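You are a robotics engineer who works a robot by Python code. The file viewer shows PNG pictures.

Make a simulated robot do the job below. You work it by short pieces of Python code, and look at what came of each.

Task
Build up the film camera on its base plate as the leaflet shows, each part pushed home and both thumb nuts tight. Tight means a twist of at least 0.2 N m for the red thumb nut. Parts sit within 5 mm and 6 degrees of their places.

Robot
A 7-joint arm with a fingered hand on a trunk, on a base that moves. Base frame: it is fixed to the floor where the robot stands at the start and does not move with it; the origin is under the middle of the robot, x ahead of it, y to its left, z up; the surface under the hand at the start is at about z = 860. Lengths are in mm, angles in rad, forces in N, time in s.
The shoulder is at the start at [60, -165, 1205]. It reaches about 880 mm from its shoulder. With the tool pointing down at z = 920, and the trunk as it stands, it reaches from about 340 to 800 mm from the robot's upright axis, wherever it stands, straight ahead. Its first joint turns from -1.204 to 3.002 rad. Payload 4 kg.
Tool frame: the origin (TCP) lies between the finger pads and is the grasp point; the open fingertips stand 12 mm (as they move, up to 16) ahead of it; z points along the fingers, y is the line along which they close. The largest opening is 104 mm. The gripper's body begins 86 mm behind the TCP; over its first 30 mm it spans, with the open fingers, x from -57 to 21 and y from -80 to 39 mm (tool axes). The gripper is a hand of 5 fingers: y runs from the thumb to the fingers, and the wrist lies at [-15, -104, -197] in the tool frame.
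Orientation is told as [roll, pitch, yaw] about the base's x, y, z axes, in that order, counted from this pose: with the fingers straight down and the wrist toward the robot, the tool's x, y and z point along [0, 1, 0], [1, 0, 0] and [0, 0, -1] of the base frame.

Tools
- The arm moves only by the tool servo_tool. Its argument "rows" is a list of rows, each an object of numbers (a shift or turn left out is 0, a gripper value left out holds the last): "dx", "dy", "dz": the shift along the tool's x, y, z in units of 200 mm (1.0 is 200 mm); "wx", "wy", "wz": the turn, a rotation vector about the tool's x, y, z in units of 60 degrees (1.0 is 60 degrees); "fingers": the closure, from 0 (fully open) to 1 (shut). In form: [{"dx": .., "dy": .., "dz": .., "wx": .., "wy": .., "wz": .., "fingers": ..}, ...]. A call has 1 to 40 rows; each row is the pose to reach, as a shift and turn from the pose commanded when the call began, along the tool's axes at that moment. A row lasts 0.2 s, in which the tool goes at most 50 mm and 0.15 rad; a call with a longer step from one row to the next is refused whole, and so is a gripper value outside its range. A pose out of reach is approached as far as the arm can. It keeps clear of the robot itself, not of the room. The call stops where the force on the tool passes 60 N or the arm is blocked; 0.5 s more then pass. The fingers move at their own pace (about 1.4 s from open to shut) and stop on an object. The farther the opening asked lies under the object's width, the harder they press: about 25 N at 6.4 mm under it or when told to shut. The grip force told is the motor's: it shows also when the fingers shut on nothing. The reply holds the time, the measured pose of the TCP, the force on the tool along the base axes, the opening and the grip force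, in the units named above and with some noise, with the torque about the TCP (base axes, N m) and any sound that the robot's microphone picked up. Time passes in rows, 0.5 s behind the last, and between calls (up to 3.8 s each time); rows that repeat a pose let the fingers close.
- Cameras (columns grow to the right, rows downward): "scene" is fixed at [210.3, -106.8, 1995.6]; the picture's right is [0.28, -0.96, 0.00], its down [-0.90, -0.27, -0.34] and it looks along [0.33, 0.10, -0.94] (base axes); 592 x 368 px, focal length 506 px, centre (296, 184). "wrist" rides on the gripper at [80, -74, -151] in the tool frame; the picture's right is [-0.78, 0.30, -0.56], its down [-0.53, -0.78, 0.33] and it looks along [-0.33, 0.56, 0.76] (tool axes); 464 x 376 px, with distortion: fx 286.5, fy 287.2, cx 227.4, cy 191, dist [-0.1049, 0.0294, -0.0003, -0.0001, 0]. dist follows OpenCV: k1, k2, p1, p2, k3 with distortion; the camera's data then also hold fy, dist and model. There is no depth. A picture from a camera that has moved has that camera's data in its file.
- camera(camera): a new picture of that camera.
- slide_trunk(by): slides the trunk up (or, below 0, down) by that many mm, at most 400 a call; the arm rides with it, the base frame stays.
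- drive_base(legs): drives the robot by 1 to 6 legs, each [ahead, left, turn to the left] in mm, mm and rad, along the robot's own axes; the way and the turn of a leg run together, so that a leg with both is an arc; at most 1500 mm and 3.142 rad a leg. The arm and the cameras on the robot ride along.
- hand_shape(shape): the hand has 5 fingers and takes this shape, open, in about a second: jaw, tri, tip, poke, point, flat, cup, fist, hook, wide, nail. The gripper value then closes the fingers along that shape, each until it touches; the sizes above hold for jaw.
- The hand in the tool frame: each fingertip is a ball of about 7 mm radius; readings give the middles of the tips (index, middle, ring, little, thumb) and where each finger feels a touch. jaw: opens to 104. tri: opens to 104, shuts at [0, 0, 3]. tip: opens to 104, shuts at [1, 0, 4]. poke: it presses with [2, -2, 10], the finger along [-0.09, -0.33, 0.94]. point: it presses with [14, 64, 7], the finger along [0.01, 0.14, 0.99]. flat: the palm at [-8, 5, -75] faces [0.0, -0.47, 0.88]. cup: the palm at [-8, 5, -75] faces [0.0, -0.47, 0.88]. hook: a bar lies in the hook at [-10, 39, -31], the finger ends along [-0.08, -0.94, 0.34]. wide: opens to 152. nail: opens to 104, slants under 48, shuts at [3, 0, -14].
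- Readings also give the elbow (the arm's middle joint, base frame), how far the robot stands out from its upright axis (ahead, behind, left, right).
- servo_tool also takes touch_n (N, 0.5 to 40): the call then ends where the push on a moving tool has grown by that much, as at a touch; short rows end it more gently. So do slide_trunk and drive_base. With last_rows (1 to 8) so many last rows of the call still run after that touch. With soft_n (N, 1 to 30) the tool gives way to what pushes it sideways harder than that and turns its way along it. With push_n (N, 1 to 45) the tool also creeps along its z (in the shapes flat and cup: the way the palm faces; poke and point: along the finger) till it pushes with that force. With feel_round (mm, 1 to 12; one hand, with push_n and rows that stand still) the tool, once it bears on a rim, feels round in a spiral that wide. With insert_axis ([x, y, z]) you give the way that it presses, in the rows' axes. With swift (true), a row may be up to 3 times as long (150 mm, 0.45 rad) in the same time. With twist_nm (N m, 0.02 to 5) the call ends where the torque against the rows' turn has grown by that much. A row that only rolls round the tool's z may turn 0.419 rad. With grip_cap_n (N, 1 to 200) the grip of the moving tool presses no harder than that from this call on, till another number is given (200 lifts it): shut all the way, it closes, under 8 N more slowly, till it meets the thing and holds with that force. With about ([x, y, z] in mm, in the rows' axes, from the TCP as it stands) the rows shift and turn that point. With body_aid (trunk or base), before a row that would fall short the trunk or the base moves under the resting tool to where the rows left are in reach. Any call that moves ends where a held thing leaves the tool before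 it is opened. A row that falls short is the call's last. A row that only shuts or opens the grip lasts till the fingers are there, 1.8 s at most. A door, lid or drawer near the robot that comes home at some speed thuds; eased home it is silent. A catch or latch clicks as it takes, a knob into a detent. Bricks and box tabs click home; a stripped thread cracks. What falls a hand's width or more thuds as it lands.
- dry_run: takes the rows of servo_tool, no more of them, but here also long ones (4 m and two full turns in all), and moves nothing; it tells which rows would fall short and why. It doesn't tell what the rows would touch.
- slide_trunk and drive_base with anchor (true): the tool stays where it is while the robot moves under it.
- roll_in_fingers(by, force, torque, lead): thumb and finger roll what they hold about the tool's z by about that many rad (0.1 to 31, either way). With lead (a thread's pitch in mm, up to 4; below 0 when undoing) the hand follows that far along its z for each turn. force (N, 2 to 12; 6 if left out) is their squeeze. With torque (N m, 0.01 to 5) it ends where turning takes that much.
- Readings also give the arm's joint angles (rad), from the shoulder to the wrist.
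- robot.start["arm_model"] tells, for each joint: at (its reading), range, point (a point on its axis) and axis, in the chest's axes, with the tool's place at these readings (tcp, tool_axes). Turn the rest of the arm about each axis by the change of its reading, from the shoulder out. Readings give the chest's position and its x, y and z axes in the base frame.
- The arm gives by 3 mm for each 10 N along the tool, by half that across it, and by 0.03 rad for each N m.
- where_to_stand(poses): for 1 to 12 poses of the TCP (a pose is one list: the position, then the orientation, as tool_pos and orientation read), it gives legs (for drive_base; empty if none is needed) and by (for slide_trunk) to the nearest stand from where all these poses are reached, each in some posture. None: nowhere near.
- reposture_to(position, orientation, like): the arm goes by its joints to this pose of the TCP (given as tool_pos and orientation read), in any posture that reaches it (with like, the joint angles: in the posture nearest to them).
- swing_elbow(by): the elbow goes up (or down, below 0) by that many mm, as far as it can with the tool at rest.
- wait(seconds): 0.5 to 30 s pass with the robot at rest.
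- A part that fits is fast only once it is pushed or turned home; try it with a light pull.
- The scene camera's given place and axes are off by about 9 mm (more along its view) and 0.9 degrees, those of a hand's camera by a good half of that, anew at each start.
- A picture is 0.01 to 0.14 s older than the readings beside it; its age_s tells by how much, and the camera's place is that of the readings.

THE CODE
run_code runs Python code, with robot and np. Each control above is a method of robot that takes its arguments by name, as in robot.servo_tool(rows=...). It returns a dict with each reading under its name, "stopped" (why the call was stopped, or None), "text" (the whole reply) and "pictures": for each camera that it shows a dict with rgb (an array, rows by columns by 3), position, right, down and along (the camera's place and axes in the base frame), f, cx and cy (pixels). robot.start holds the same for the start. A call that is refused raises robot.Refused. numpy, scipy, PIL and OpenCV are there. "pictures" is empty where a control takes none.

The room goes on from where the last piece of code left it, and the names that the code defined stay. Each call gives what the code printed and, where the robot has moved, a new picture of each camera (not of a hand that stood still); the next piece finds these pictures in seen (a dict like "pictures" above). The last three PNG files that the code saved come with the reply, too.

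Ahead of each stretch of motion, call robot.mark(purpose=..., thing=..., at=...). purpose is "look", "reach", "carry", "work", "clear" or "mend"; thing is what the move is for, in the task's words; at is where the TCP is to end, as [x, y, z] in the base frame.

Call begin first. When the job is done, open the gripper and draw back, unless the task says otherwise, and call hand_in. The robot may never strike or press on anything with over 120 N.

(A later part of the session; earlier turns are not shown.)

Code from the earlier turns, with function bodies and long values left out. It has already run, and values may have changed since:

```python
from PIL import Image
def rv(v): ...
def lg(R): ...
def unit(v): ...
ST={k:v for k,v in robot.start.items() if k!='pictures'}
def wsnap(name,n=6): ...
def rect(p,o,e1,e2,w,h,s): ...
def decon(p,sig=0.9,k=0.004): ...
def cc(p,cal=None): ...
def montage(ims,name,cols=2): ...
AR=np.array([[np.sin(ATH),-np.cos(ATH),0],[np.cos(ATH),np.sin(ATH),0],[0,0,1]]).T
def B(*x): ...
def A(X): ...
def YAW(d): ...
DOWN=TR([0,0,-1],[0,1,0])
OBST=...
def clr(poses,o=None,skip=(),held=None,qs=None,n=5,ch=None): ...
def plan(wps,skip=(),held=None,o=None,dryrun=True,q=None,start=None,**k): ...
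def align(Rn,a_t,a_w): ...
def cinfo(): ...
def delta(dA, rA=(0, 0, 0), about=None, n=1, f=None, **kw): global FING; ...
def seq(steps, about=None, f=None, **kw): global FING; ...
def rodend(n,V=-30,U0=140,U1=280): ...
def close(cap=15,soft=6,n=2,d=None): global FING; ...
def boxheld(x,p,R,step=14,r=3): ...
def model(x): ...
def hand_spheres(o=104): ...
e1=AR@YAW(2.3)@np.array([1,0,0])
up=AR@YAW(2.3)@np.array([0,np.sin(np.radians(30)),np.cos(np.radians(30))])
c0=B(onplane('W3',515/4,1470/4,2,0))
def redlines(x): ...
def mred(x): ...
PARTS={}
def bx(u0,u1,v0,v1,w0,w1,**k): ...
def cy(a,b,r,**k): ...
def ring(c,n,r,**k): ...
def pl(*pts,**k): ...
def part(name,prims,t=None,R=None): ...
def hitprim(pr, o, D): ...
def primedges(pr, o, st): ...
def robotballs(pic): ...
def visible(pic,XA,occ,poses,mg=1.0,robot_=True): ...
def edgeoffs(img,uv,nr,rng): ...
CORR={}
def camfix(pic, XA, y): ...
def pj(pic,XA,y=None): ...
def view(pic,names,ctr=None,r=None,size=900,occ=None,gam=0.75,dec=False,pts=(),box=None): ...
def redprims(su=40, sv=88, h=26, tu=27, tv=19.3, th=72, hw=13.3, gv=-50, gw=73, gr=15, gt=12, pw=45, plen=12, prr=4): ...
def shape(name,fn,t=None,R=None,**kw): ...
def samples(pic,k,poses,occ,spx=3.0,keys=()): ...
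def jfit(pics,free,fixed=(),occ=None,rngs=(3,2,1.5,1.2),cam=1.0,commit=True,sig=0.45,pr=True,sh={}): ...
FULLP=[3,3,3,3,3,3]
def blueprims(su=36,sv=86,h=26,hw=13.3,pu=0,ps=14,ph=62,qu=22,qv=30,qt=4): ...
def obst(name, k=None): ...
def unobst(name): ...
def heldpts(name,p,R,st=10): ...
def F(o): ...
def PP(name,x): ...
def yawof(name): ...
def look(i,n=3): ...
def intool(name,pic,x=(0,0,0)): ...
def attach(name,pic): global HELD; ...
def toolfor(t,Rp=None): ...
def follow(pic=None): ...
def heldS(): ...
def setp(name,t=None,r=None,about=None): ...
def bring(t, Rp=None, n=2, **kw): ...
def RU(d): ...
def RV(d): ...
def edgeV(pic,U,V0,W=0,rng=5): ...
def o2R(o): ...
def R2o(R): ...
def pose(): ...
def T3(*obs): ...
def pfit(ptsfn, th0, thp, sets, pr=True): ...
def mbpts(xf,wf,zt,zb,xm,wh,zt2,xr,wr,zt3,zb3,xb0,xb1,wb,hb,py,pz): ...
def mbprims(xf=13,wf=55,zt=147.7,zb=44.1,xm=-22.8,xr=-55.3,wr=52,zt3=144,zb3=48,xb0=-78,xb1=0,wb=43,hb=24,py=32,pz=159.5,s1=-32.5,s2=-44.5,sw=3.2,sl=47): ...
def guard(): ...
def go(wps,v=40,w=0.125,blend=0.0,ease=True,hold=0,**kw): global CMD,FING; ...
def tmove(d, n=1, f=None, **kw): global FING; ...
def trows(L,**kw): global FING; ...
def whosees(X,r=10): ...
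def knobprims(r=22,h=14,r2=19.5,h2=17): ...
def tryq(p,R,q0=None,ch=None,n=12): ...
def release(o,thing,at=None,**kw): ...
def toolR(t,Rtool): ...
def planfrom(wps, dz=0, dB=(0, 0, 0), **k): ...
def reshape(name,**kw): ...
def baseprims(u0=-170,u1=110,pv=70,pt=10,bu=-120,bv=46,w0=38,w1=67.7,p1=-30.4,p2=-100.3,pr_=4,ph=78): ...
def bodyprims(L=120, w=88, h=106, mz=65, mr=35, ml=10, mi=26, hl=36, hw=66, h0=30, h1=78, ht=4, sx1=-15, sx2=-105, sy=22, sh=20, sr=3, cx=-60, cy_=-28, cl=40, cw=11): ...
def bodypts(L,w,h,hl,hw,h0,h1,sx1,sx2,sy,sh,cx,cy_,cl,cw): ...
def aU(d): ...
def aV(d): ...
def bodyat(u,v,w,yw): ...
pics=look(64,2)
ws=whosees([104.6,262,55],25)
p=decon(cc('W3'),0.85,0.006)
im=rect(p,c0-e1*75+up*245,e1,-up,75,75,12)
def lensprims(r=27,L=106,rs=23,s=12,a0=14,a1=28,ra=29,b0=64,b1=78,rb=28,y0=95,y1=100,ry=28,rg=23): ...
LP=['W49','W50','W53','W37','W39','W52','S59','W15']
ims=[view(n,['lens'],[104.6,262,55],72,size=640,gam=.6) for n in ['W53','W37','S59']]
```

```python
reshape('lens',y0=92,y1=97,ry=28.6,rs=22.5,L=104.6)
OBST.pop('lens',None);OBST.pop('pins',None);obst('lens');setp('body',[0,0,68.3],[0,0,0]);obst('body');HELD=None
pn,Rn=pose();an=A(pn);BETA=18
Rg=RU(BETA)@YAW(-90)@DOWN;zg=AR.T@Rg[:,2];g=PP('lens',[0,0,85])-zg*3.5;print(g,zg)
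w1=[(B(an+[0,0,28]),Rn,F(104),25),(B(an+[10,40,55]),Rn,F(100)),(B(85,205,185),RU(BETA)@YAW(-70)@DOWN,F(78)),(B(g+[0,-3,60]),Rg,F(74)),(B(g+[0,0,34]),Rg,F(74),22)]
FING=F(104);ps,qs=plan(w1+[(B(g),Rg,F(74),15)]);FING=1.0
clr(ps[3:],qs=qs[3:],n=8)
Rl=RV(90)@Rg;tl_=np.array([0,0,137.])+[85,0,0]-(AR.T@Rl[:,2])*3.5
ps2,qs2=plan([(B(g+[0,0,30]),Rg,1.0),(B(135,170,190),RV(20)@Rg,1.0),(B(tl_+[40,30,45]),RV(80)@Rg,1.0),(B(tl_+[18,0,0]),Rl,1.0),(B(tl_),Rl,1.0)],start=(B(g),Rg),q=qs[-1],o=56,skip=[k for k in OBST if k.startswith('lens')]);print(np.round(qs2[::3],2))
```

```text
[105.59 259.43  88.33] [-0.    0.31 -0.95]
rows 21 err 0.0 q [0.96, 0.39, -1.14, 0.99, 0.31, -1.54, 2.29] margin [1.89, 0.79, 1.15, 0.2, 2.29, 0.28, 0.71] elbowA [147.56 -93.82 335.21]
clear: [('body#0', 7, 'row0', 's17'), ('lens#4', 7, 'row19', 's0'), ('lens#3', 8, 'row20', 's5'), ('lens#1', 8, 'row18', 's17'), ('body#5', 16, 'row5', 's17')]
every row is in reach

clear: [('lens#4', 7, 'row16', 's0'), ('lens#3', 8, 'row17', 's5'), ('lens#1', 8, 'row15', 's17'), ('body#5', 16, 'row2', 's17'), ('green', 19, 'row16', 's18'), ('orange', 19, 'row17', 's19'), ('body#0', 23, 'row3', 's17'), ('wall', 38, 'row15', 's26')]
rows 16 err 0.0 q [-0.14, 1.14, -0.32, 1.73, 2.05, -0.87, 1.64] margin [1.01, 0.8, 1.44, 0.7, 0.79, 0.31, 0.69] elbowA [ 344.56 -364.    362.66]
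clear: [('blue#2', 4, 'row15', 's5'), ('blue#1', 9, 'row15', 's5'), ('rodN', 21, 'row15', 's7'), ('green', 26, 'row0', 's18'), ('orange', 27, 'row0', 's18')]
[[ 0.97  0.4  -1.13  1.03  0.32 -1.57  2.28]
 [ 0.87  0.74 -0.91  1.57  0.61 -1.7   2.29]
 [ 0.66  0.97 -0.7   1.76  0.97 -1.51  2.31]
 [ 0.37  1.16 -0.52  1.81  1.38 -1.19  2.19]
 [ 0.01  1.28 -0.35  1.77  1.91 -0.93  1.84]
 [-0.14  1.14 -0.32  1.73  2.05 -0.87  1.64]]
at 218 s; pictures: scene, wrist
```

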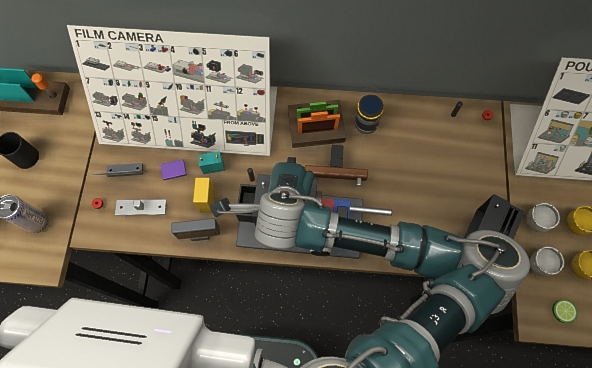

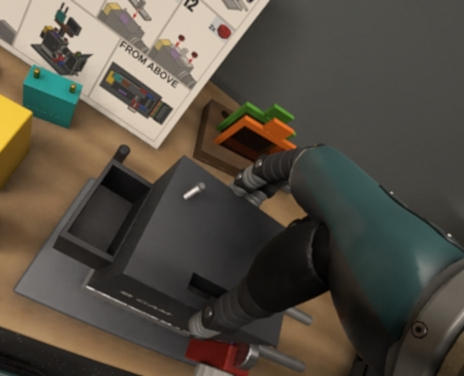

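```python
w1[1]=(B(an+[8,35,62]),Rn,F(100));w1[2]=(B(80,195,205),RU(BETA)@YAW(-70)@DOWN,F(78))
release(104,'camera body',w1[0][0])
robot.mark(purpose='reach',thing='lens',at=B(g).round().tolist())
go(w1)
pics=look(65)
jfit(pics,{'lens':[3,3,.01,.01,.01,.01]});c,Rt=intool('lens','W65',[0,0,85]);print(c,ST['fingertips'])
montage([view('W65',['lens'],size=930),view('S65',['lens','body','red','blue','base'],[30,100,100],240,size=930)],'a.png')
```

```text
t 221.9 pos [508.2, 21.9, 1038.0] ori [-1.32  0.11 10.77] F [0.2, -0.1, -0.4] T [0.0, 0.0, 0.0] open 101.8 grip 0.1 | stop: None 
  tips [[8.4, 53.4, 3.3], [-8.2, 59.4, 4.2], [-24.7, -6.6, -56.4], [-36.1, -8.7, -62.4], [0.5, -59.5, 2.6]]
t 226.6 pos [794.2, -93.0, 983.4] ori [ 17.82   0.23 -78.95] F [-1.0, -0.1, 0.0] T [0.01, 0.0, 0.02] open 75.9 grip 0.0 | stop: None 
  atA [105.   258.78 119.74] errA [-0.59 -0.65 -2.59] [-0.14  0.25 -0.2 ] FA [-0.1 -1.   0. ] q [0.963, 0.415, -1.072, 1.101, 0.291, -1.639, 2.25]
lens t [105.88, 260.17, -0.0] rot [0.0, 0.0, 0.0] sd [0.92, 0.92, 0.01, 0.01, 0.01, 0.01]
   [('W65', 'lens', 196, 0.37)]
   cam {'W65': [0.02, -0.02, 0.25, -0.0, 0.01, -0.0], 'S65': [-1.7, -0.75, -1.2, 0.0, 0.0, 0.0]}
[-8.38  2.14 32.63] [[8.7, 43.2, 4.3], [-9.0, 44.4, 4.7], [-25.3, -7.7, -55.0], [-36.1, -8.7, -62.4], [-0.2, -44.4, 3.1]]
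at 227 s; pictures: scene, wrist, a.png
```

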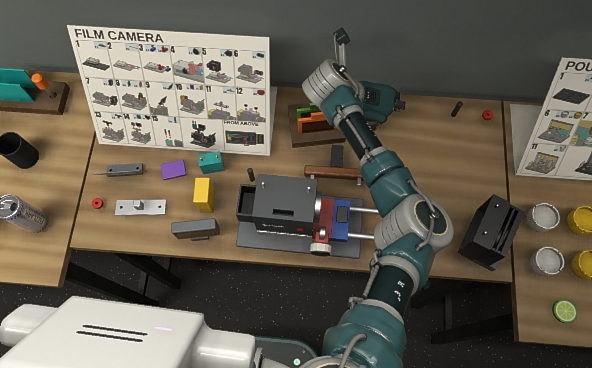

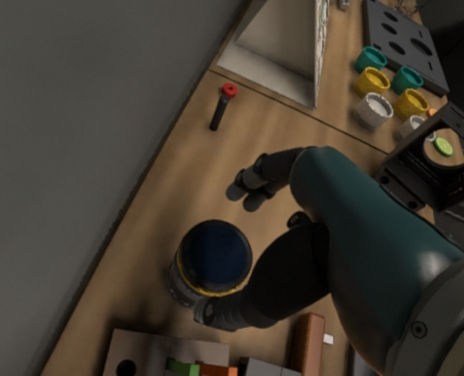

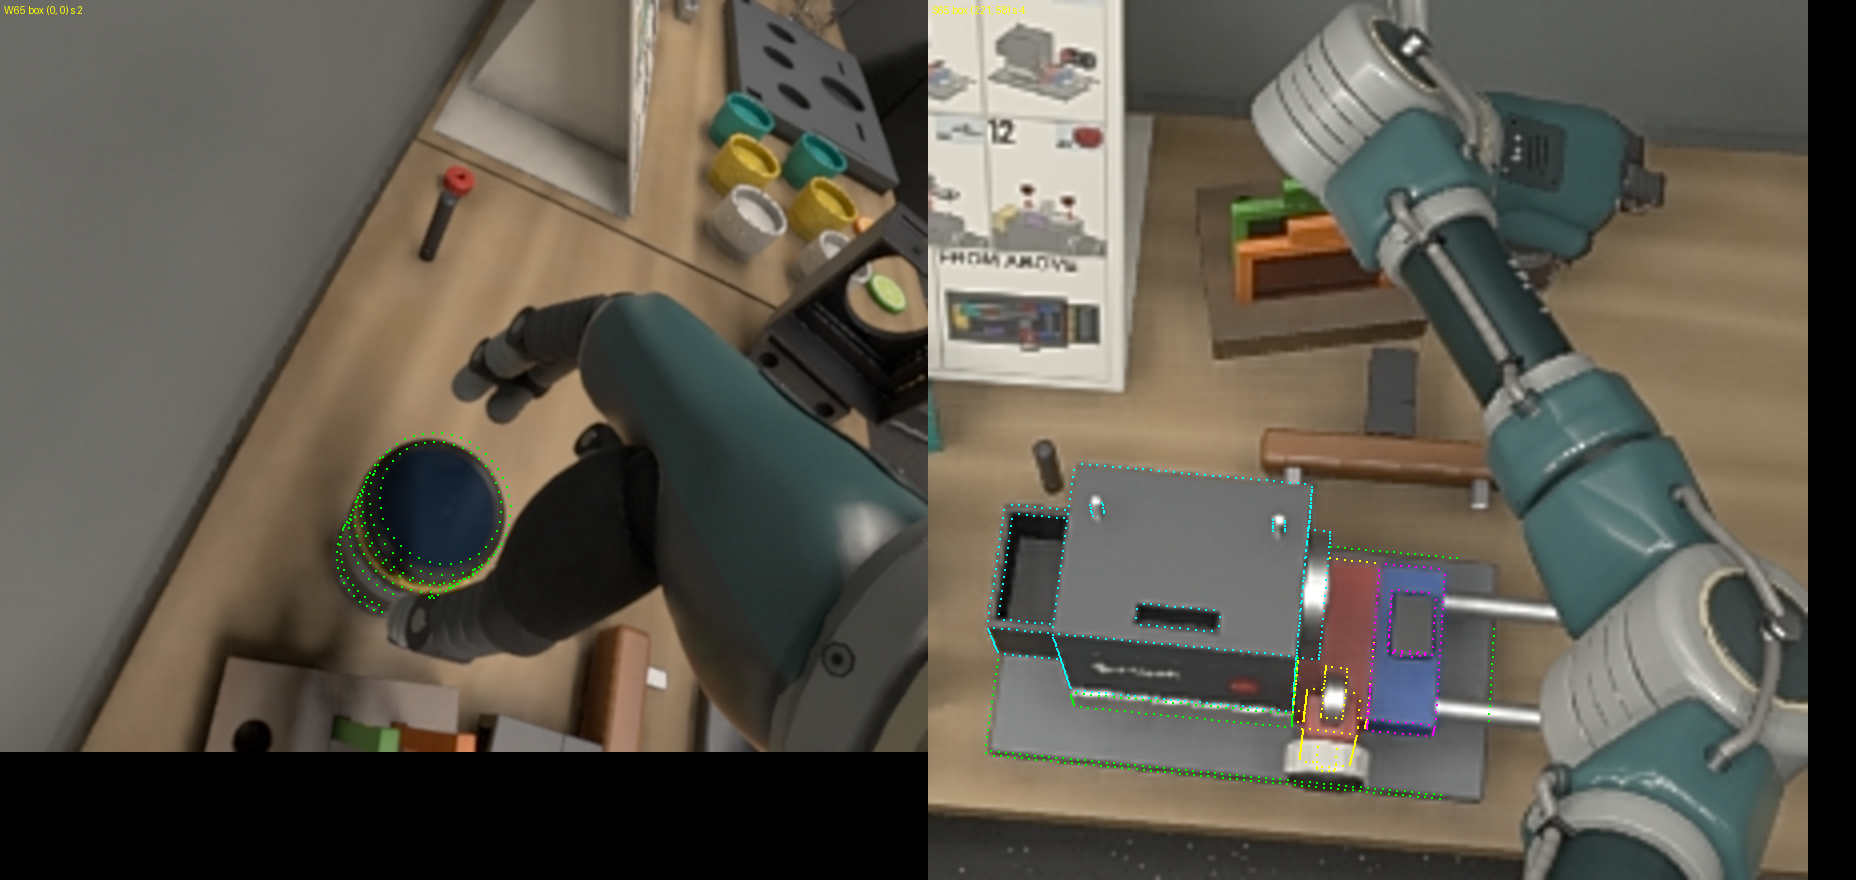

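```python
PARTS['lens']['t']+=[-1.5,0,0]
jfit(['W65'],{'lens':[3,3,.01,.01,.01,.01]},rngs=(4,3,2,1.5,1.2));c,Rt=intool('lens','W65',[0,0,85]);print(c)
montage([view('W65',['lens'],box=(160,200,270,310),size=900,gam=.5),view('W65',[],box=(160,200,270,310),size=900,gam=.5),view('W65',['mbox'],box=(350,80,464,230),size=900,gam=.5)],'a.png')
```

```text
lens t [104.1, 261.3, -0.0] rot [0.0, 0.0, 0.0] sd [0.91, 0.93, 0.01, 0.01, 0.01, 0.01]
   [('W65', 'lens', 192, 0.3)]
   cam {'W65': [-0.02, 0.08, 0.13, -0.21, -0.04, 0.01]}
[-7.94  0.49 32.72]
at 227 s; pictures: none, as the robot has not moved
```

```python
def montage(ims,name,cols=2):
    w_=max(i.width for i in ims);h_=max(i.height for i in ims);rows=-(-len(ims)//cols)
    M=Image.new('RGB',(w_*min(cols,len(ims)),h_*rows))
    for k,i in enumerate(ims): M.paste(i,((k%cols)*w_,(k//cols)*h_))
    if max(M.size)>1980: s=1980/max(M.size);print('montage scaled by %.3f'%s);M=M.resize((int(M.width*s),int(M.height*s)),Image.LANCZOS)
    M.save(name)
montage([view('W65',['lens'],box=(160,200,270,310),size=900,gam=.5),view('W65',['mbox'],box=(350,90,464,220),size=900,gam=.5)],'a.png')
```

```text
at 227 s; pictures: a.png
```

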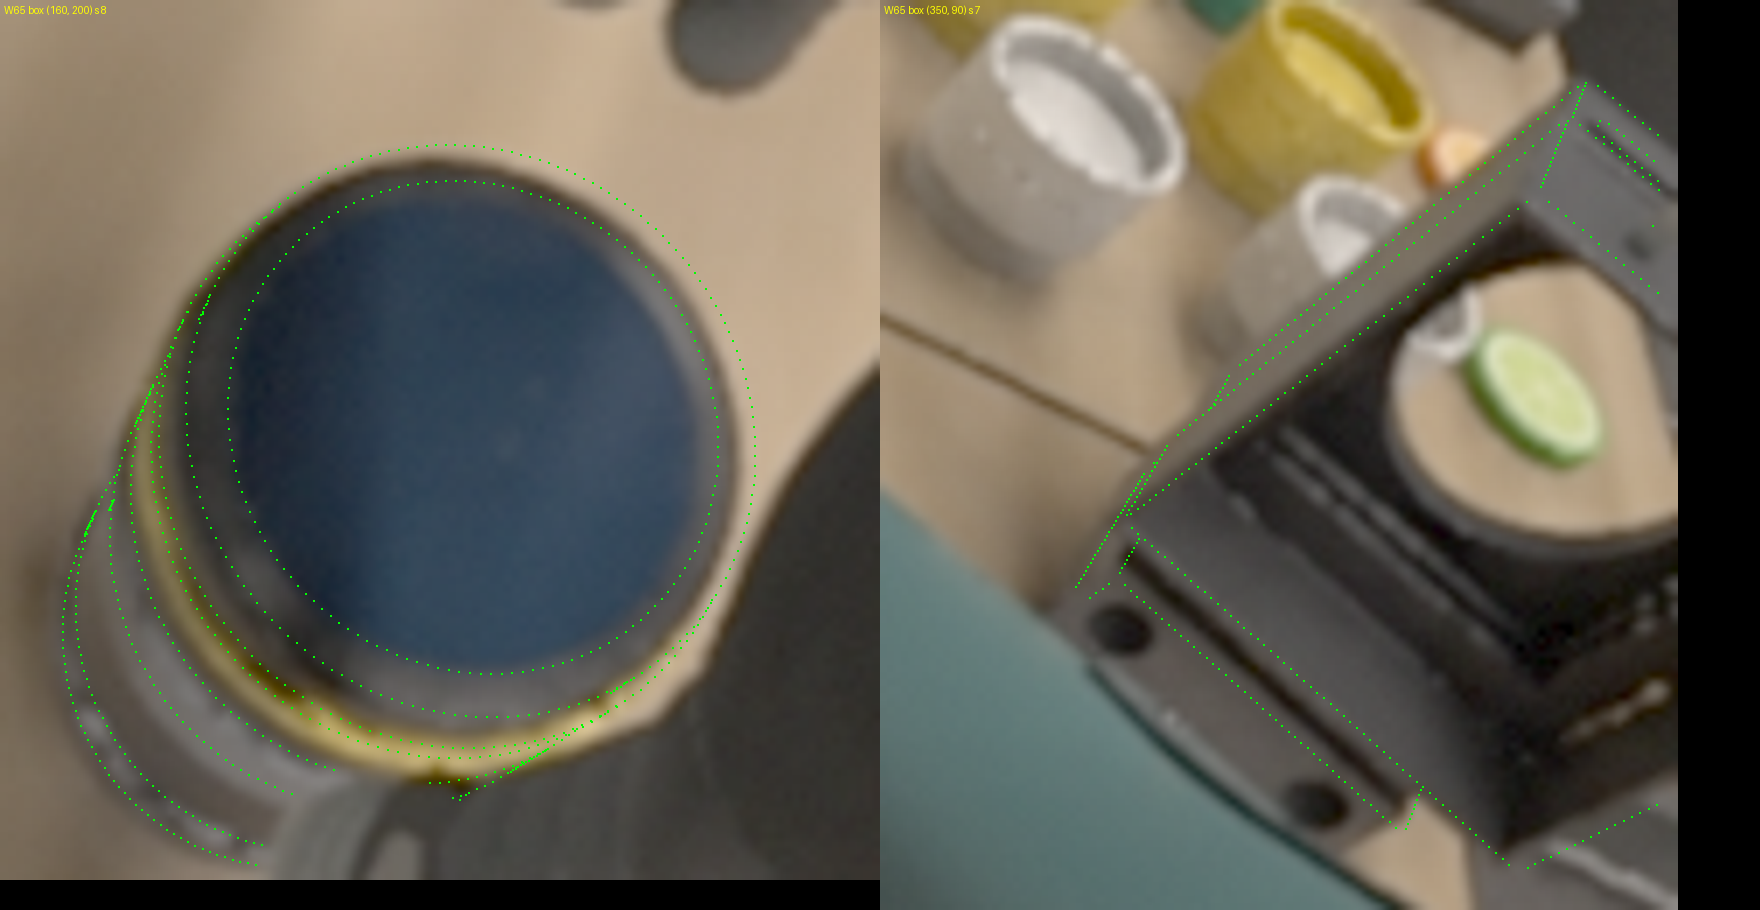

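```python
def lensprims(r=27.3,L=103.3,rs=22.5,s=12,a0=14.9,a1=29.3,ra=28.7,b0=61,b1=77.5,rb=28.6,y0=92,y1=96.5,ry=28.6,rg=22.7):
    Z=lambda z:[0,0,z]
    return [cy(Z(0),Z(s),rs,ends='a',wt=.4),cy(Z(s),Z(L-0.7),r,ends=''),cy(Z(a0),Z(a1),ra),cy(Z(b0),Z(b1),rb),cy(Z(y0),Z(y1),ry),ring(Z(L),[0,0,1],rg),ring(Z(L-0.6),[0,0,1],r-0.5,wt=.6)]
shape('lens',lensprims,[104.6,260.8,0],0)
for n in LP+['W65']: CORR.pop(n,None)
jfit(LP+['W65'],{'lens':[3,3,.01,.01,.01,.01]},sh={'lens':dict(r=.5,L=1,a0=1,a1=1,ra=.5,b0=1,b1=1,rb=.5,y0=1,y1=1,ry=.5,rg=1)},rngs=(2,1.5,1.2))
c,Rt=intool('lens','W65',[0,0,84.5]);print(c)
view('W65',['lens'],box=(160,200,270,310),size=900,gam=.5).save('a.png')
d=c-[0,-0.3,3.7];print(d)
r=trows([np.array([0,d[1],0])+np.array([d[0],0,d[2]])*k for k in(.2,.45,.7,.88,1)],touch_n=4);print(ST.get('touch'),A(pose()[0]))
if not r['stopped']:
    close(soft=6)
    wsnap('W66',2);jfit(['W66'],{'lens':[2,2,.01,.01,.01,.01]});attach('lens','W66');print(intool('lens','W66',[0,0,84.5])[0])
    view('W66',['lens'],box=(130,150,300,340),size=1000,gam=.5).save('b.png')
```

```text
lens t [104.51, 260.66, -0.0] rot [0.0, -0.0, -0.0] sd [0.34, 0.4, 0.01, 0.01, 0.01, 0.01]
  shape lens {'r': (27.3, 0.1), 'L': (103.9, 0.2), 'a0': (13.8, 0.2), 'a1': (28.3, 0.2), 'ra': (28.5, 0.1), 'b0': (60.1, 0.2), 'b1': (76.7, 0.2), 'rb': (28.4, 0.1), 'y0': (91.8, 0.2), 'y1': (96.6, 0.2), 'ry': (28.4, 0.1), 'rg': (22.7, 0.1)}
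   [('W49', 'lens', 137, 0.33), ('W50', 'lens', 208, 0.28), ('W53', 'lens', 237, 0.17), ('W37', 'lens', 246, 0.17), ('W39', 'lens', 241, 0.2), ('W52', 'lens', 143, 0.13), ('S59', 'lens', 131, 0.29), ('W15', 'lens', 130, 0.12), ('W65', 'lens', 206, 0.31)]
   cam {'W49': [0.04, -0.22, -0.8, 0.11, -0.01, 0.0], 'W50': [0.35, 0.82, -1.89, 0.19, -0.19, -0.04], 'W53': [-0.25, -0.52, 0.12, 0.04, 0.04, 0.02], 'W37': [0.17, -0.81, -0.2, 0.02, 0.0, -0.09], 'W39': [-0.19, -0.68, -0.27, 0.02, -0.02, 0.0], 'W52': [0.21, -0.31, -0.04, -0.06, -0.06, -0.08], 'S59': [-1.65, 0.04, -0.0, 0.0, -0.0, 0.0], 'W15': [-0.29, -0.15, 0.18, 0.04, -0.0, 0.11], 'W65': [-0.13, 0.45, -1.78, -0.12, -0.07, 0.03]}
[-8.56  0.93 35.06]
[-8.56  1.23 31.36]
t 228.3 pos [794.3, -95.2, 950.0] ori [ 17.82   0.23 -78.9 ] F [0.3, -0.2, 0.7] T [-0.03, -0.02, -0.04] open 75.9 grip 0.0 | stop: None 
None [107.22 259.35  87.55]
t 230.4 pos [794.4, -95.7, 950.1] ori [ 17.82   0.23 -78.95] F [0.6, -1.4, 0.6] T [-0.04, 0.01, 0.04] open 48.4 grip 5.7 | stop: None 
  tips [[8.4, 29.3, 4.3], [-8.2, 29.1, 3.4], [-0.1, -35.9, 2.7]] touch [[6.9, 24.6, 4.4], [-8.1, 23.9, 4.5], None, None, [-0.5, -30.0, 2.6]] dz [0.1, 1.1, None, None, -0.1]
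lens t [105.05, 262.58, -0.0] rot [0.0, -0.0, -0.0] sd [0.85, 0.83, 0.01, 0.01, 0.01, 0.01]
   [('W66', 'lens', 188, 0.38)]
   cam {'W66': [0.09, 0.31, 0.44, -0.34, 0.13, 0.03]}
held lens at [-25.16  -1.71  83.88] rot off deg [ -0.04 -18.2   -0.29]
[ 1.23 -1.83  3.6 ]
at 230 s; pictures: scene, wrist, a.png, b.png
```

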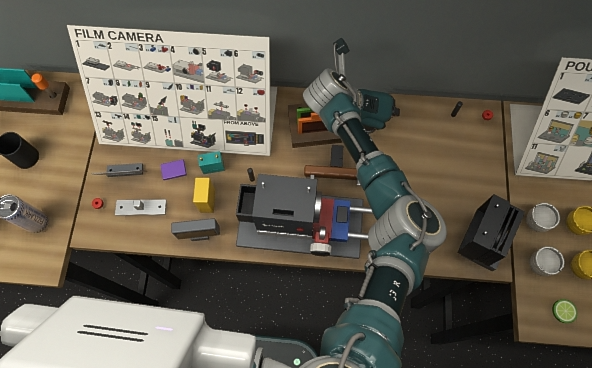

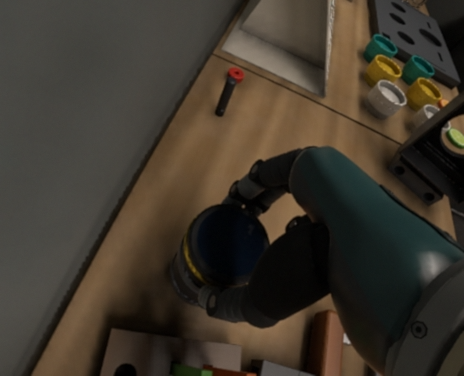

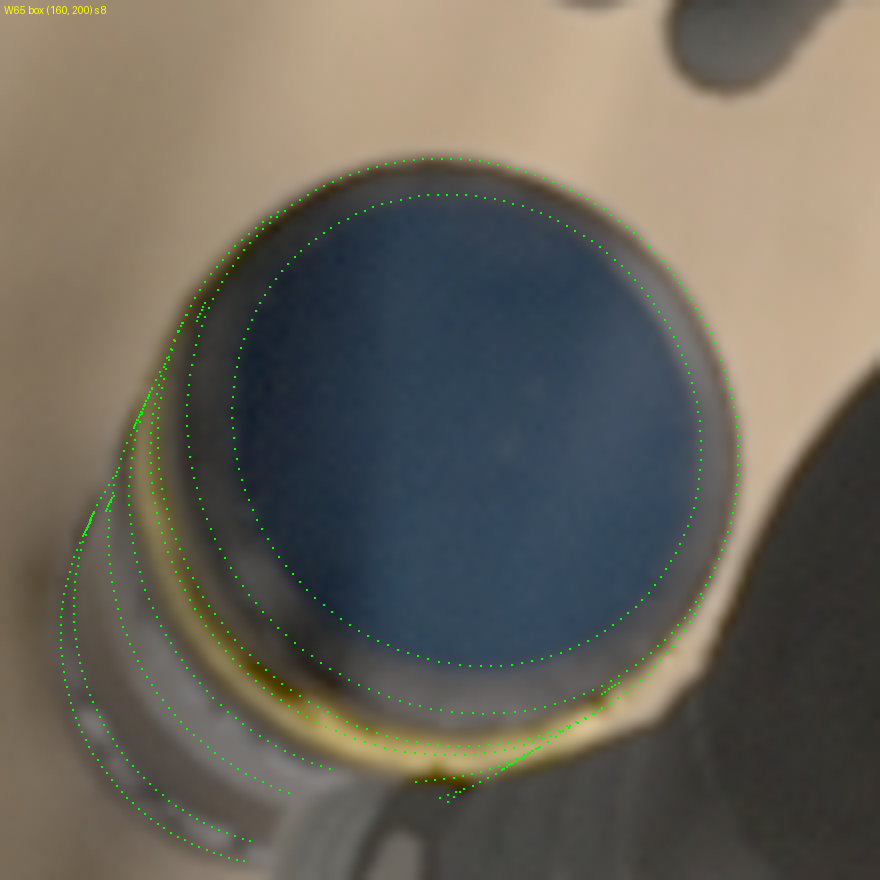

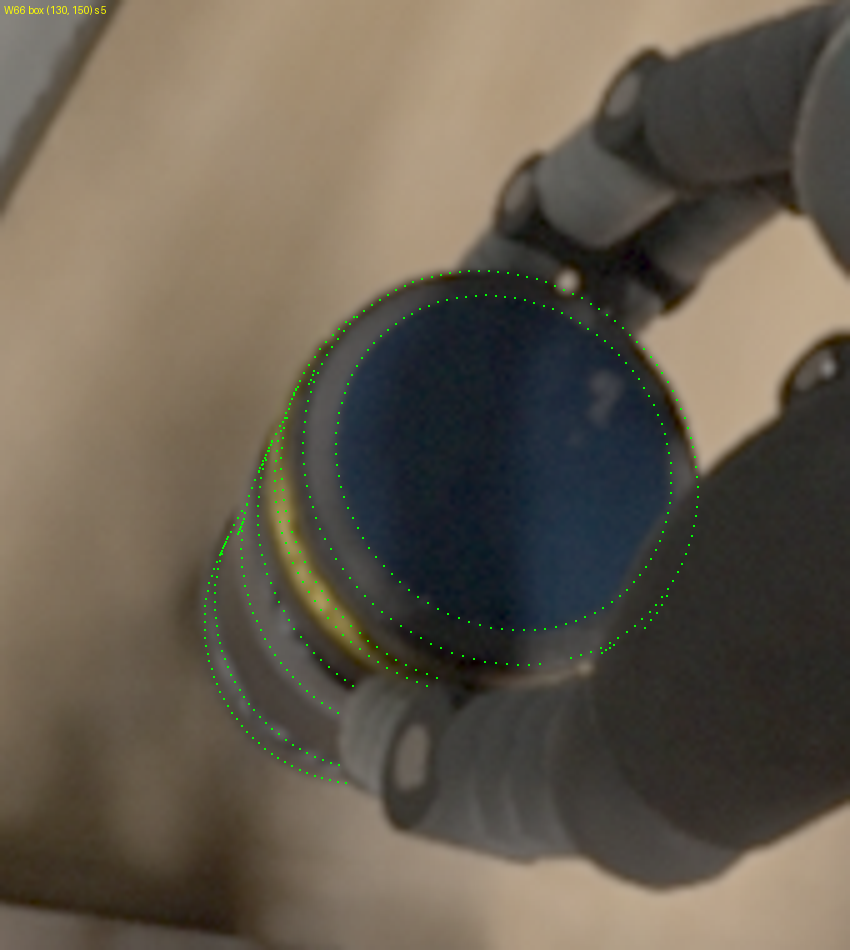

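```python
unobst('lens');pn,Rn=pose();an=A(pn)
Rl=RV(90)@YAW(0)@Rn;Rl=align(Rl,HELD[2][:,2],AR[:,0])
Pa,Ra=toolR([24,0,141],Rl);print(A(Pa))
def part_R(s): return rv(lg(Ra@Rn.T)*s)@Rn
wl=[(B(an+[3,-6,32]),Rn,1.0,20),(B(140,175,175),part_R(.25),1.0,35),(Pa+AR@[22,45,42],part_R(.9),1.0,35),(Pa+AR@[5,2,14],Ra,1.0,22),(Pa,Ra,1.0,10)]
ps,qs=plan(wl,held=heldS(),o=55,skip=('table',),blend=2)
```

```text
[111.53  -2.3  139.17]
rows 19 err 0.0 q [-0.23, 1.08, -0.15, 1.7, 2.02, -0.98, 1.62] margin [0.92, 0.8, 1.47, 0.76, 0.83, 0.34, 0.73] elbowA [ 337.12 -377.37  349.77]
clear: [('blue#2', 7, 'row18', 's87'), ('blue#1', 10, 'row18', 's87'), ('body#1', 12, 'row18', 's35'), ('red#2', 13, 'row18', 's43'), ('rodN', 23, 'row18', 's7')]
every row is in reach
at 230 s; pictures: scene, wrist
```

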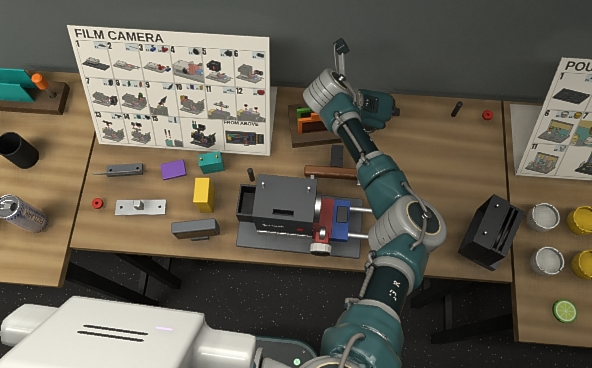

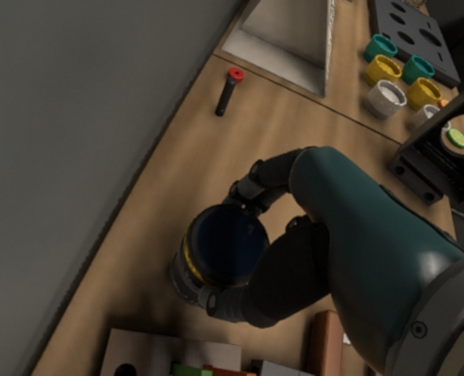

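```python
wl=wl[:3]+[(Pa+AR@[3,0,10],Ra,1.0,18)]
robot.mark(purpose='carry',thing='lens',at=toolR([0,0,137],Rl)[0].round().tolist())
go([(pn,Rn,1.0)]+wl,blend=2,grip_cap_n=22);cinfo();print(ST['ft_torque'])
pics=look(67);follow('W67');print(PP('lens',[0,0,0]))
jfit(pics,{'lens':[3,3,3,.01,4,4]},fixed=['body','base','red','blue','knob'],occ=['rodN','rodF'],rngs=(5,3,2,1.5,1.2));attach('lens','W67');print(PP('lens',[0,0,0]),PARTS['lens']['R'][:,2])
montage([view('W67',['lens','body','red','blue','base','knob'],size=930,occ=['rodN','rodF'],gam=.6),view('S67',['lens','body','red','blue','knob'],[40,0,130],110,size=930)],'a.png')
```

```text
t 234.6 pos [540.3, -151.9, 1012.8] ori [-158.25   89.9   104.79] F [-0.3, 0.6, -4.0] T [-0.11, -0.01, -0.01] open 42.7 grip 21.7 | stop: None 
  atA [114.75  -0.78 149.88] errA [0.22 1.52 0.71] [ 0.17 -0.    0.09] FA [-0.65 -0.18 -4.  ] q [-0.236, 1.086, -0.124, 1.716, 1.998, -0.998, 1.653]
  tips [[8.4, 29.3, 4.3], [-8.0, 28.3, 4.2], [0.7, -34.2, 2.4]] touch [[7.8, 24.8, 4.1], [-8.6, 24.3, 3.5], None, None, [0.2, -29.9, 2.6]] dz [-0.2, -0.7, None, None, 0.2]
[-0.11, -0.01, -0.01]
[ 27.16   1.61 151.56]
lens t [25.22, 6.2, 150.43] rot [0.6, 89.61, -0.19] sd [0.18, 0.18, 0.23, 0.01, 0.15, 0.12]
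   [('W67', 'lens', 183, 0.25), ('W67', 'body', 184, 0.27), ('W67', 'base', 133, 0.33), ('W67', 'red', 41, 0.24), ('W67', 'blue', 55, 0.36), ('W67', 'knob', 10, 0.27), ('S67', 'lens', 147, 0.28), ('S67', 'body', 223, 0.2), ('S67', 'base', 141, 0.24), ('S67', 'red', 67, 0.27), ('S67', 'blue', 44, 0.25), ('S67', 'knob', 45, 0.27)]
   cam {'W67': [0.12, -2.15, -0.55, -0.01, 0.09, -0.01], 'S67': [-1.82, -0.84, -1.25, 0.0, 0.0, -0.0]}
held lens at [-23.41  -0.48  86.5 ] rot off deg [ -0.3  -17.58  -0.32]
[ 25.22   6.2  150.43] [ 1.   -0.01  0.01]
at 235 s; pictures: scene, wrist, a.png
```

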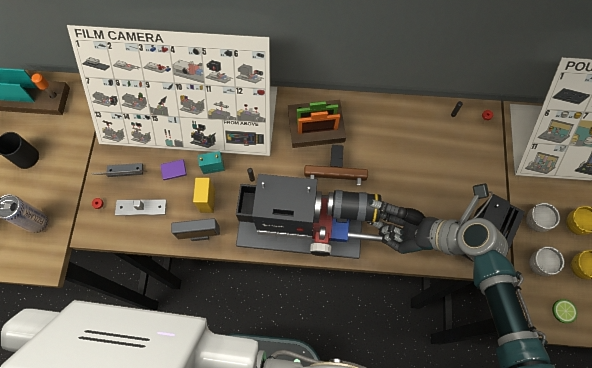

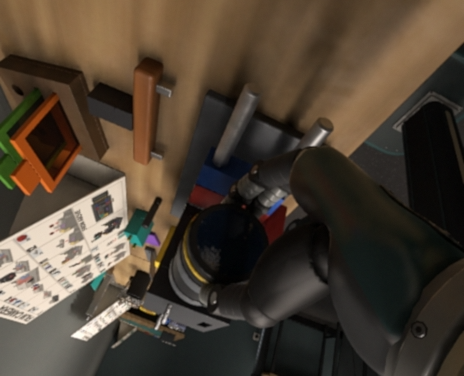

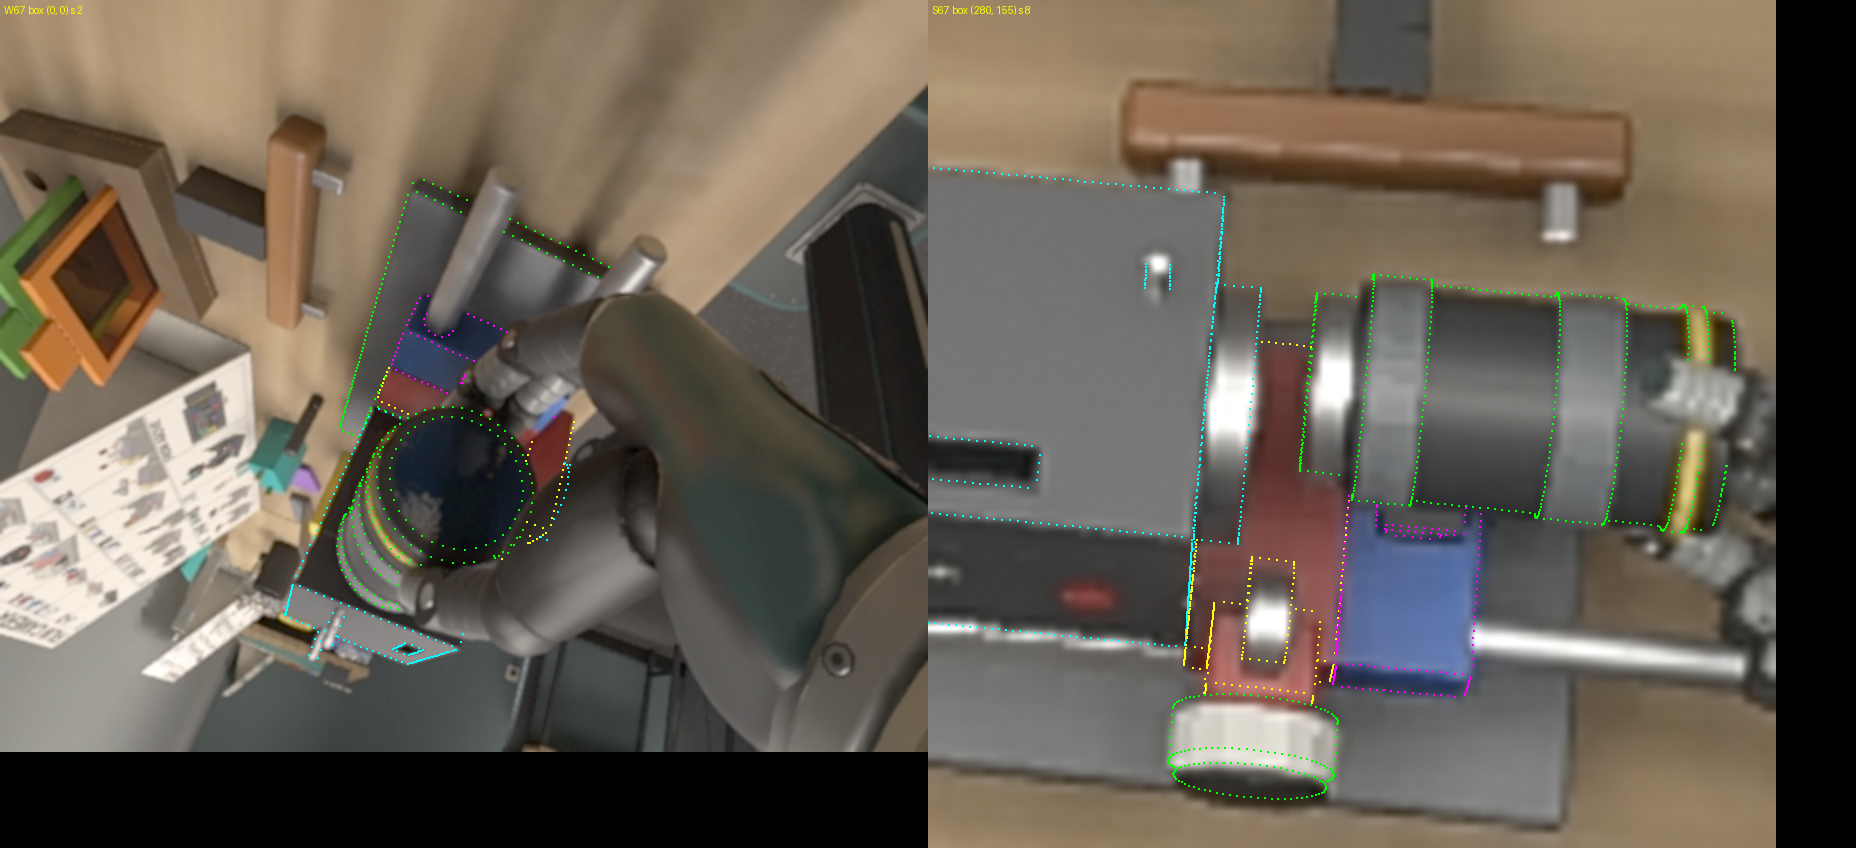

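```python
def axbring(t,axis,n=2,**kw):
    P=PARTS[HELD[0]];a=P['R'][:,2];c=np.cross(a,axis);r_=np.degrees(unit(c)*np.arctan2(np.linalg.norm(c),a@np.array(axis,float)))
    return delta(np.array(t,float)-P['t'],r_,about=P['t'],n=n,**kw)
axbring([16.5,0,137.5],[1,0,0],n=3,touch_n=4)
pics=look(68);follow('W68');CORR['W68']=CORR['W67'].copy();PARTS['lens']['t']-=CORR['W67'][:3]
jfit(pics,{'lens':[2,2,2,.01,2,2]},fixed=['body','base','red','blue','knob'],occ=['rodN','rodF'],rngs=(3,2,1.5,1.2));attach('lens','W68');print(PP('lens',[0,0,0]),PARTS['lens']['R'][:,2])
montage([view('W68',['lens','body','red','blue','base','knob'],box=(130,170,300,340),size=930,occ=['rodN','rodF'],gam=.5),view('S68',['lens','body','red','blue','knob'],[30,0,130],65,size=930),view('W68',[],box=(130,170,300,340),size=930,gam=.45,dec=True)],'a.png')
```

```text
t 235.8 pos [533.2, -144.4, 997.2] ori [-140.83   89.61  122.56] F [-1.3, 0.6, -4.0] T [-0.12, -0.02, -0.04] open 42.7 grip 21.8 | stop: None 
  moved [ -9.51  -6.92 -12.2 ] [-0.31  0.39  0.02] nowA [105.19  -7.46 137.57] FA [-0.84 -1.16 -4.  ] TA [-0.0, -0.12, -0.04]
lens t [16.55, -0.02, 137.37] rot [0.41, 89.6, -0.51] sd [0.18, 0.17, 0.19, 0.01, 0.13, 0.12]
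   [('W68', 'lens', 196, 0.27), ('W68', 'body', 245, 0.27), ('W68', 'base', 128, 0.22), ('W68', 'red', 30, 0.25), ('W68', 'blue', 68, 0.48), ('W68', 'knob', 9, 0.26), ('S68', 'lens', 152, 0.28), ('S68', 'body', 223, 0.19), ('S68', 'base', 139, 0.25), ('S68', 'red', 66, 0.24), ('S68', 'blue', 30, 0.27), ('S68', 'knob', 46, 0.25)]
   cam {'W68': [0.2, -2.84, -0.4, -0.09, 0.36, -0.04], 'S68': [-1.85, -0.83, -1.31, 0.0, 0.0, -0.0]}
held lens at [-23.18  -0.51  86.02] rot off deg [ -0.44 -17.46  -0.25]
[ 16.55  -0.02 137.37] [ 1.   -0.01  0.01]
at 236 s; pictures: scene, wrist, a.png
```

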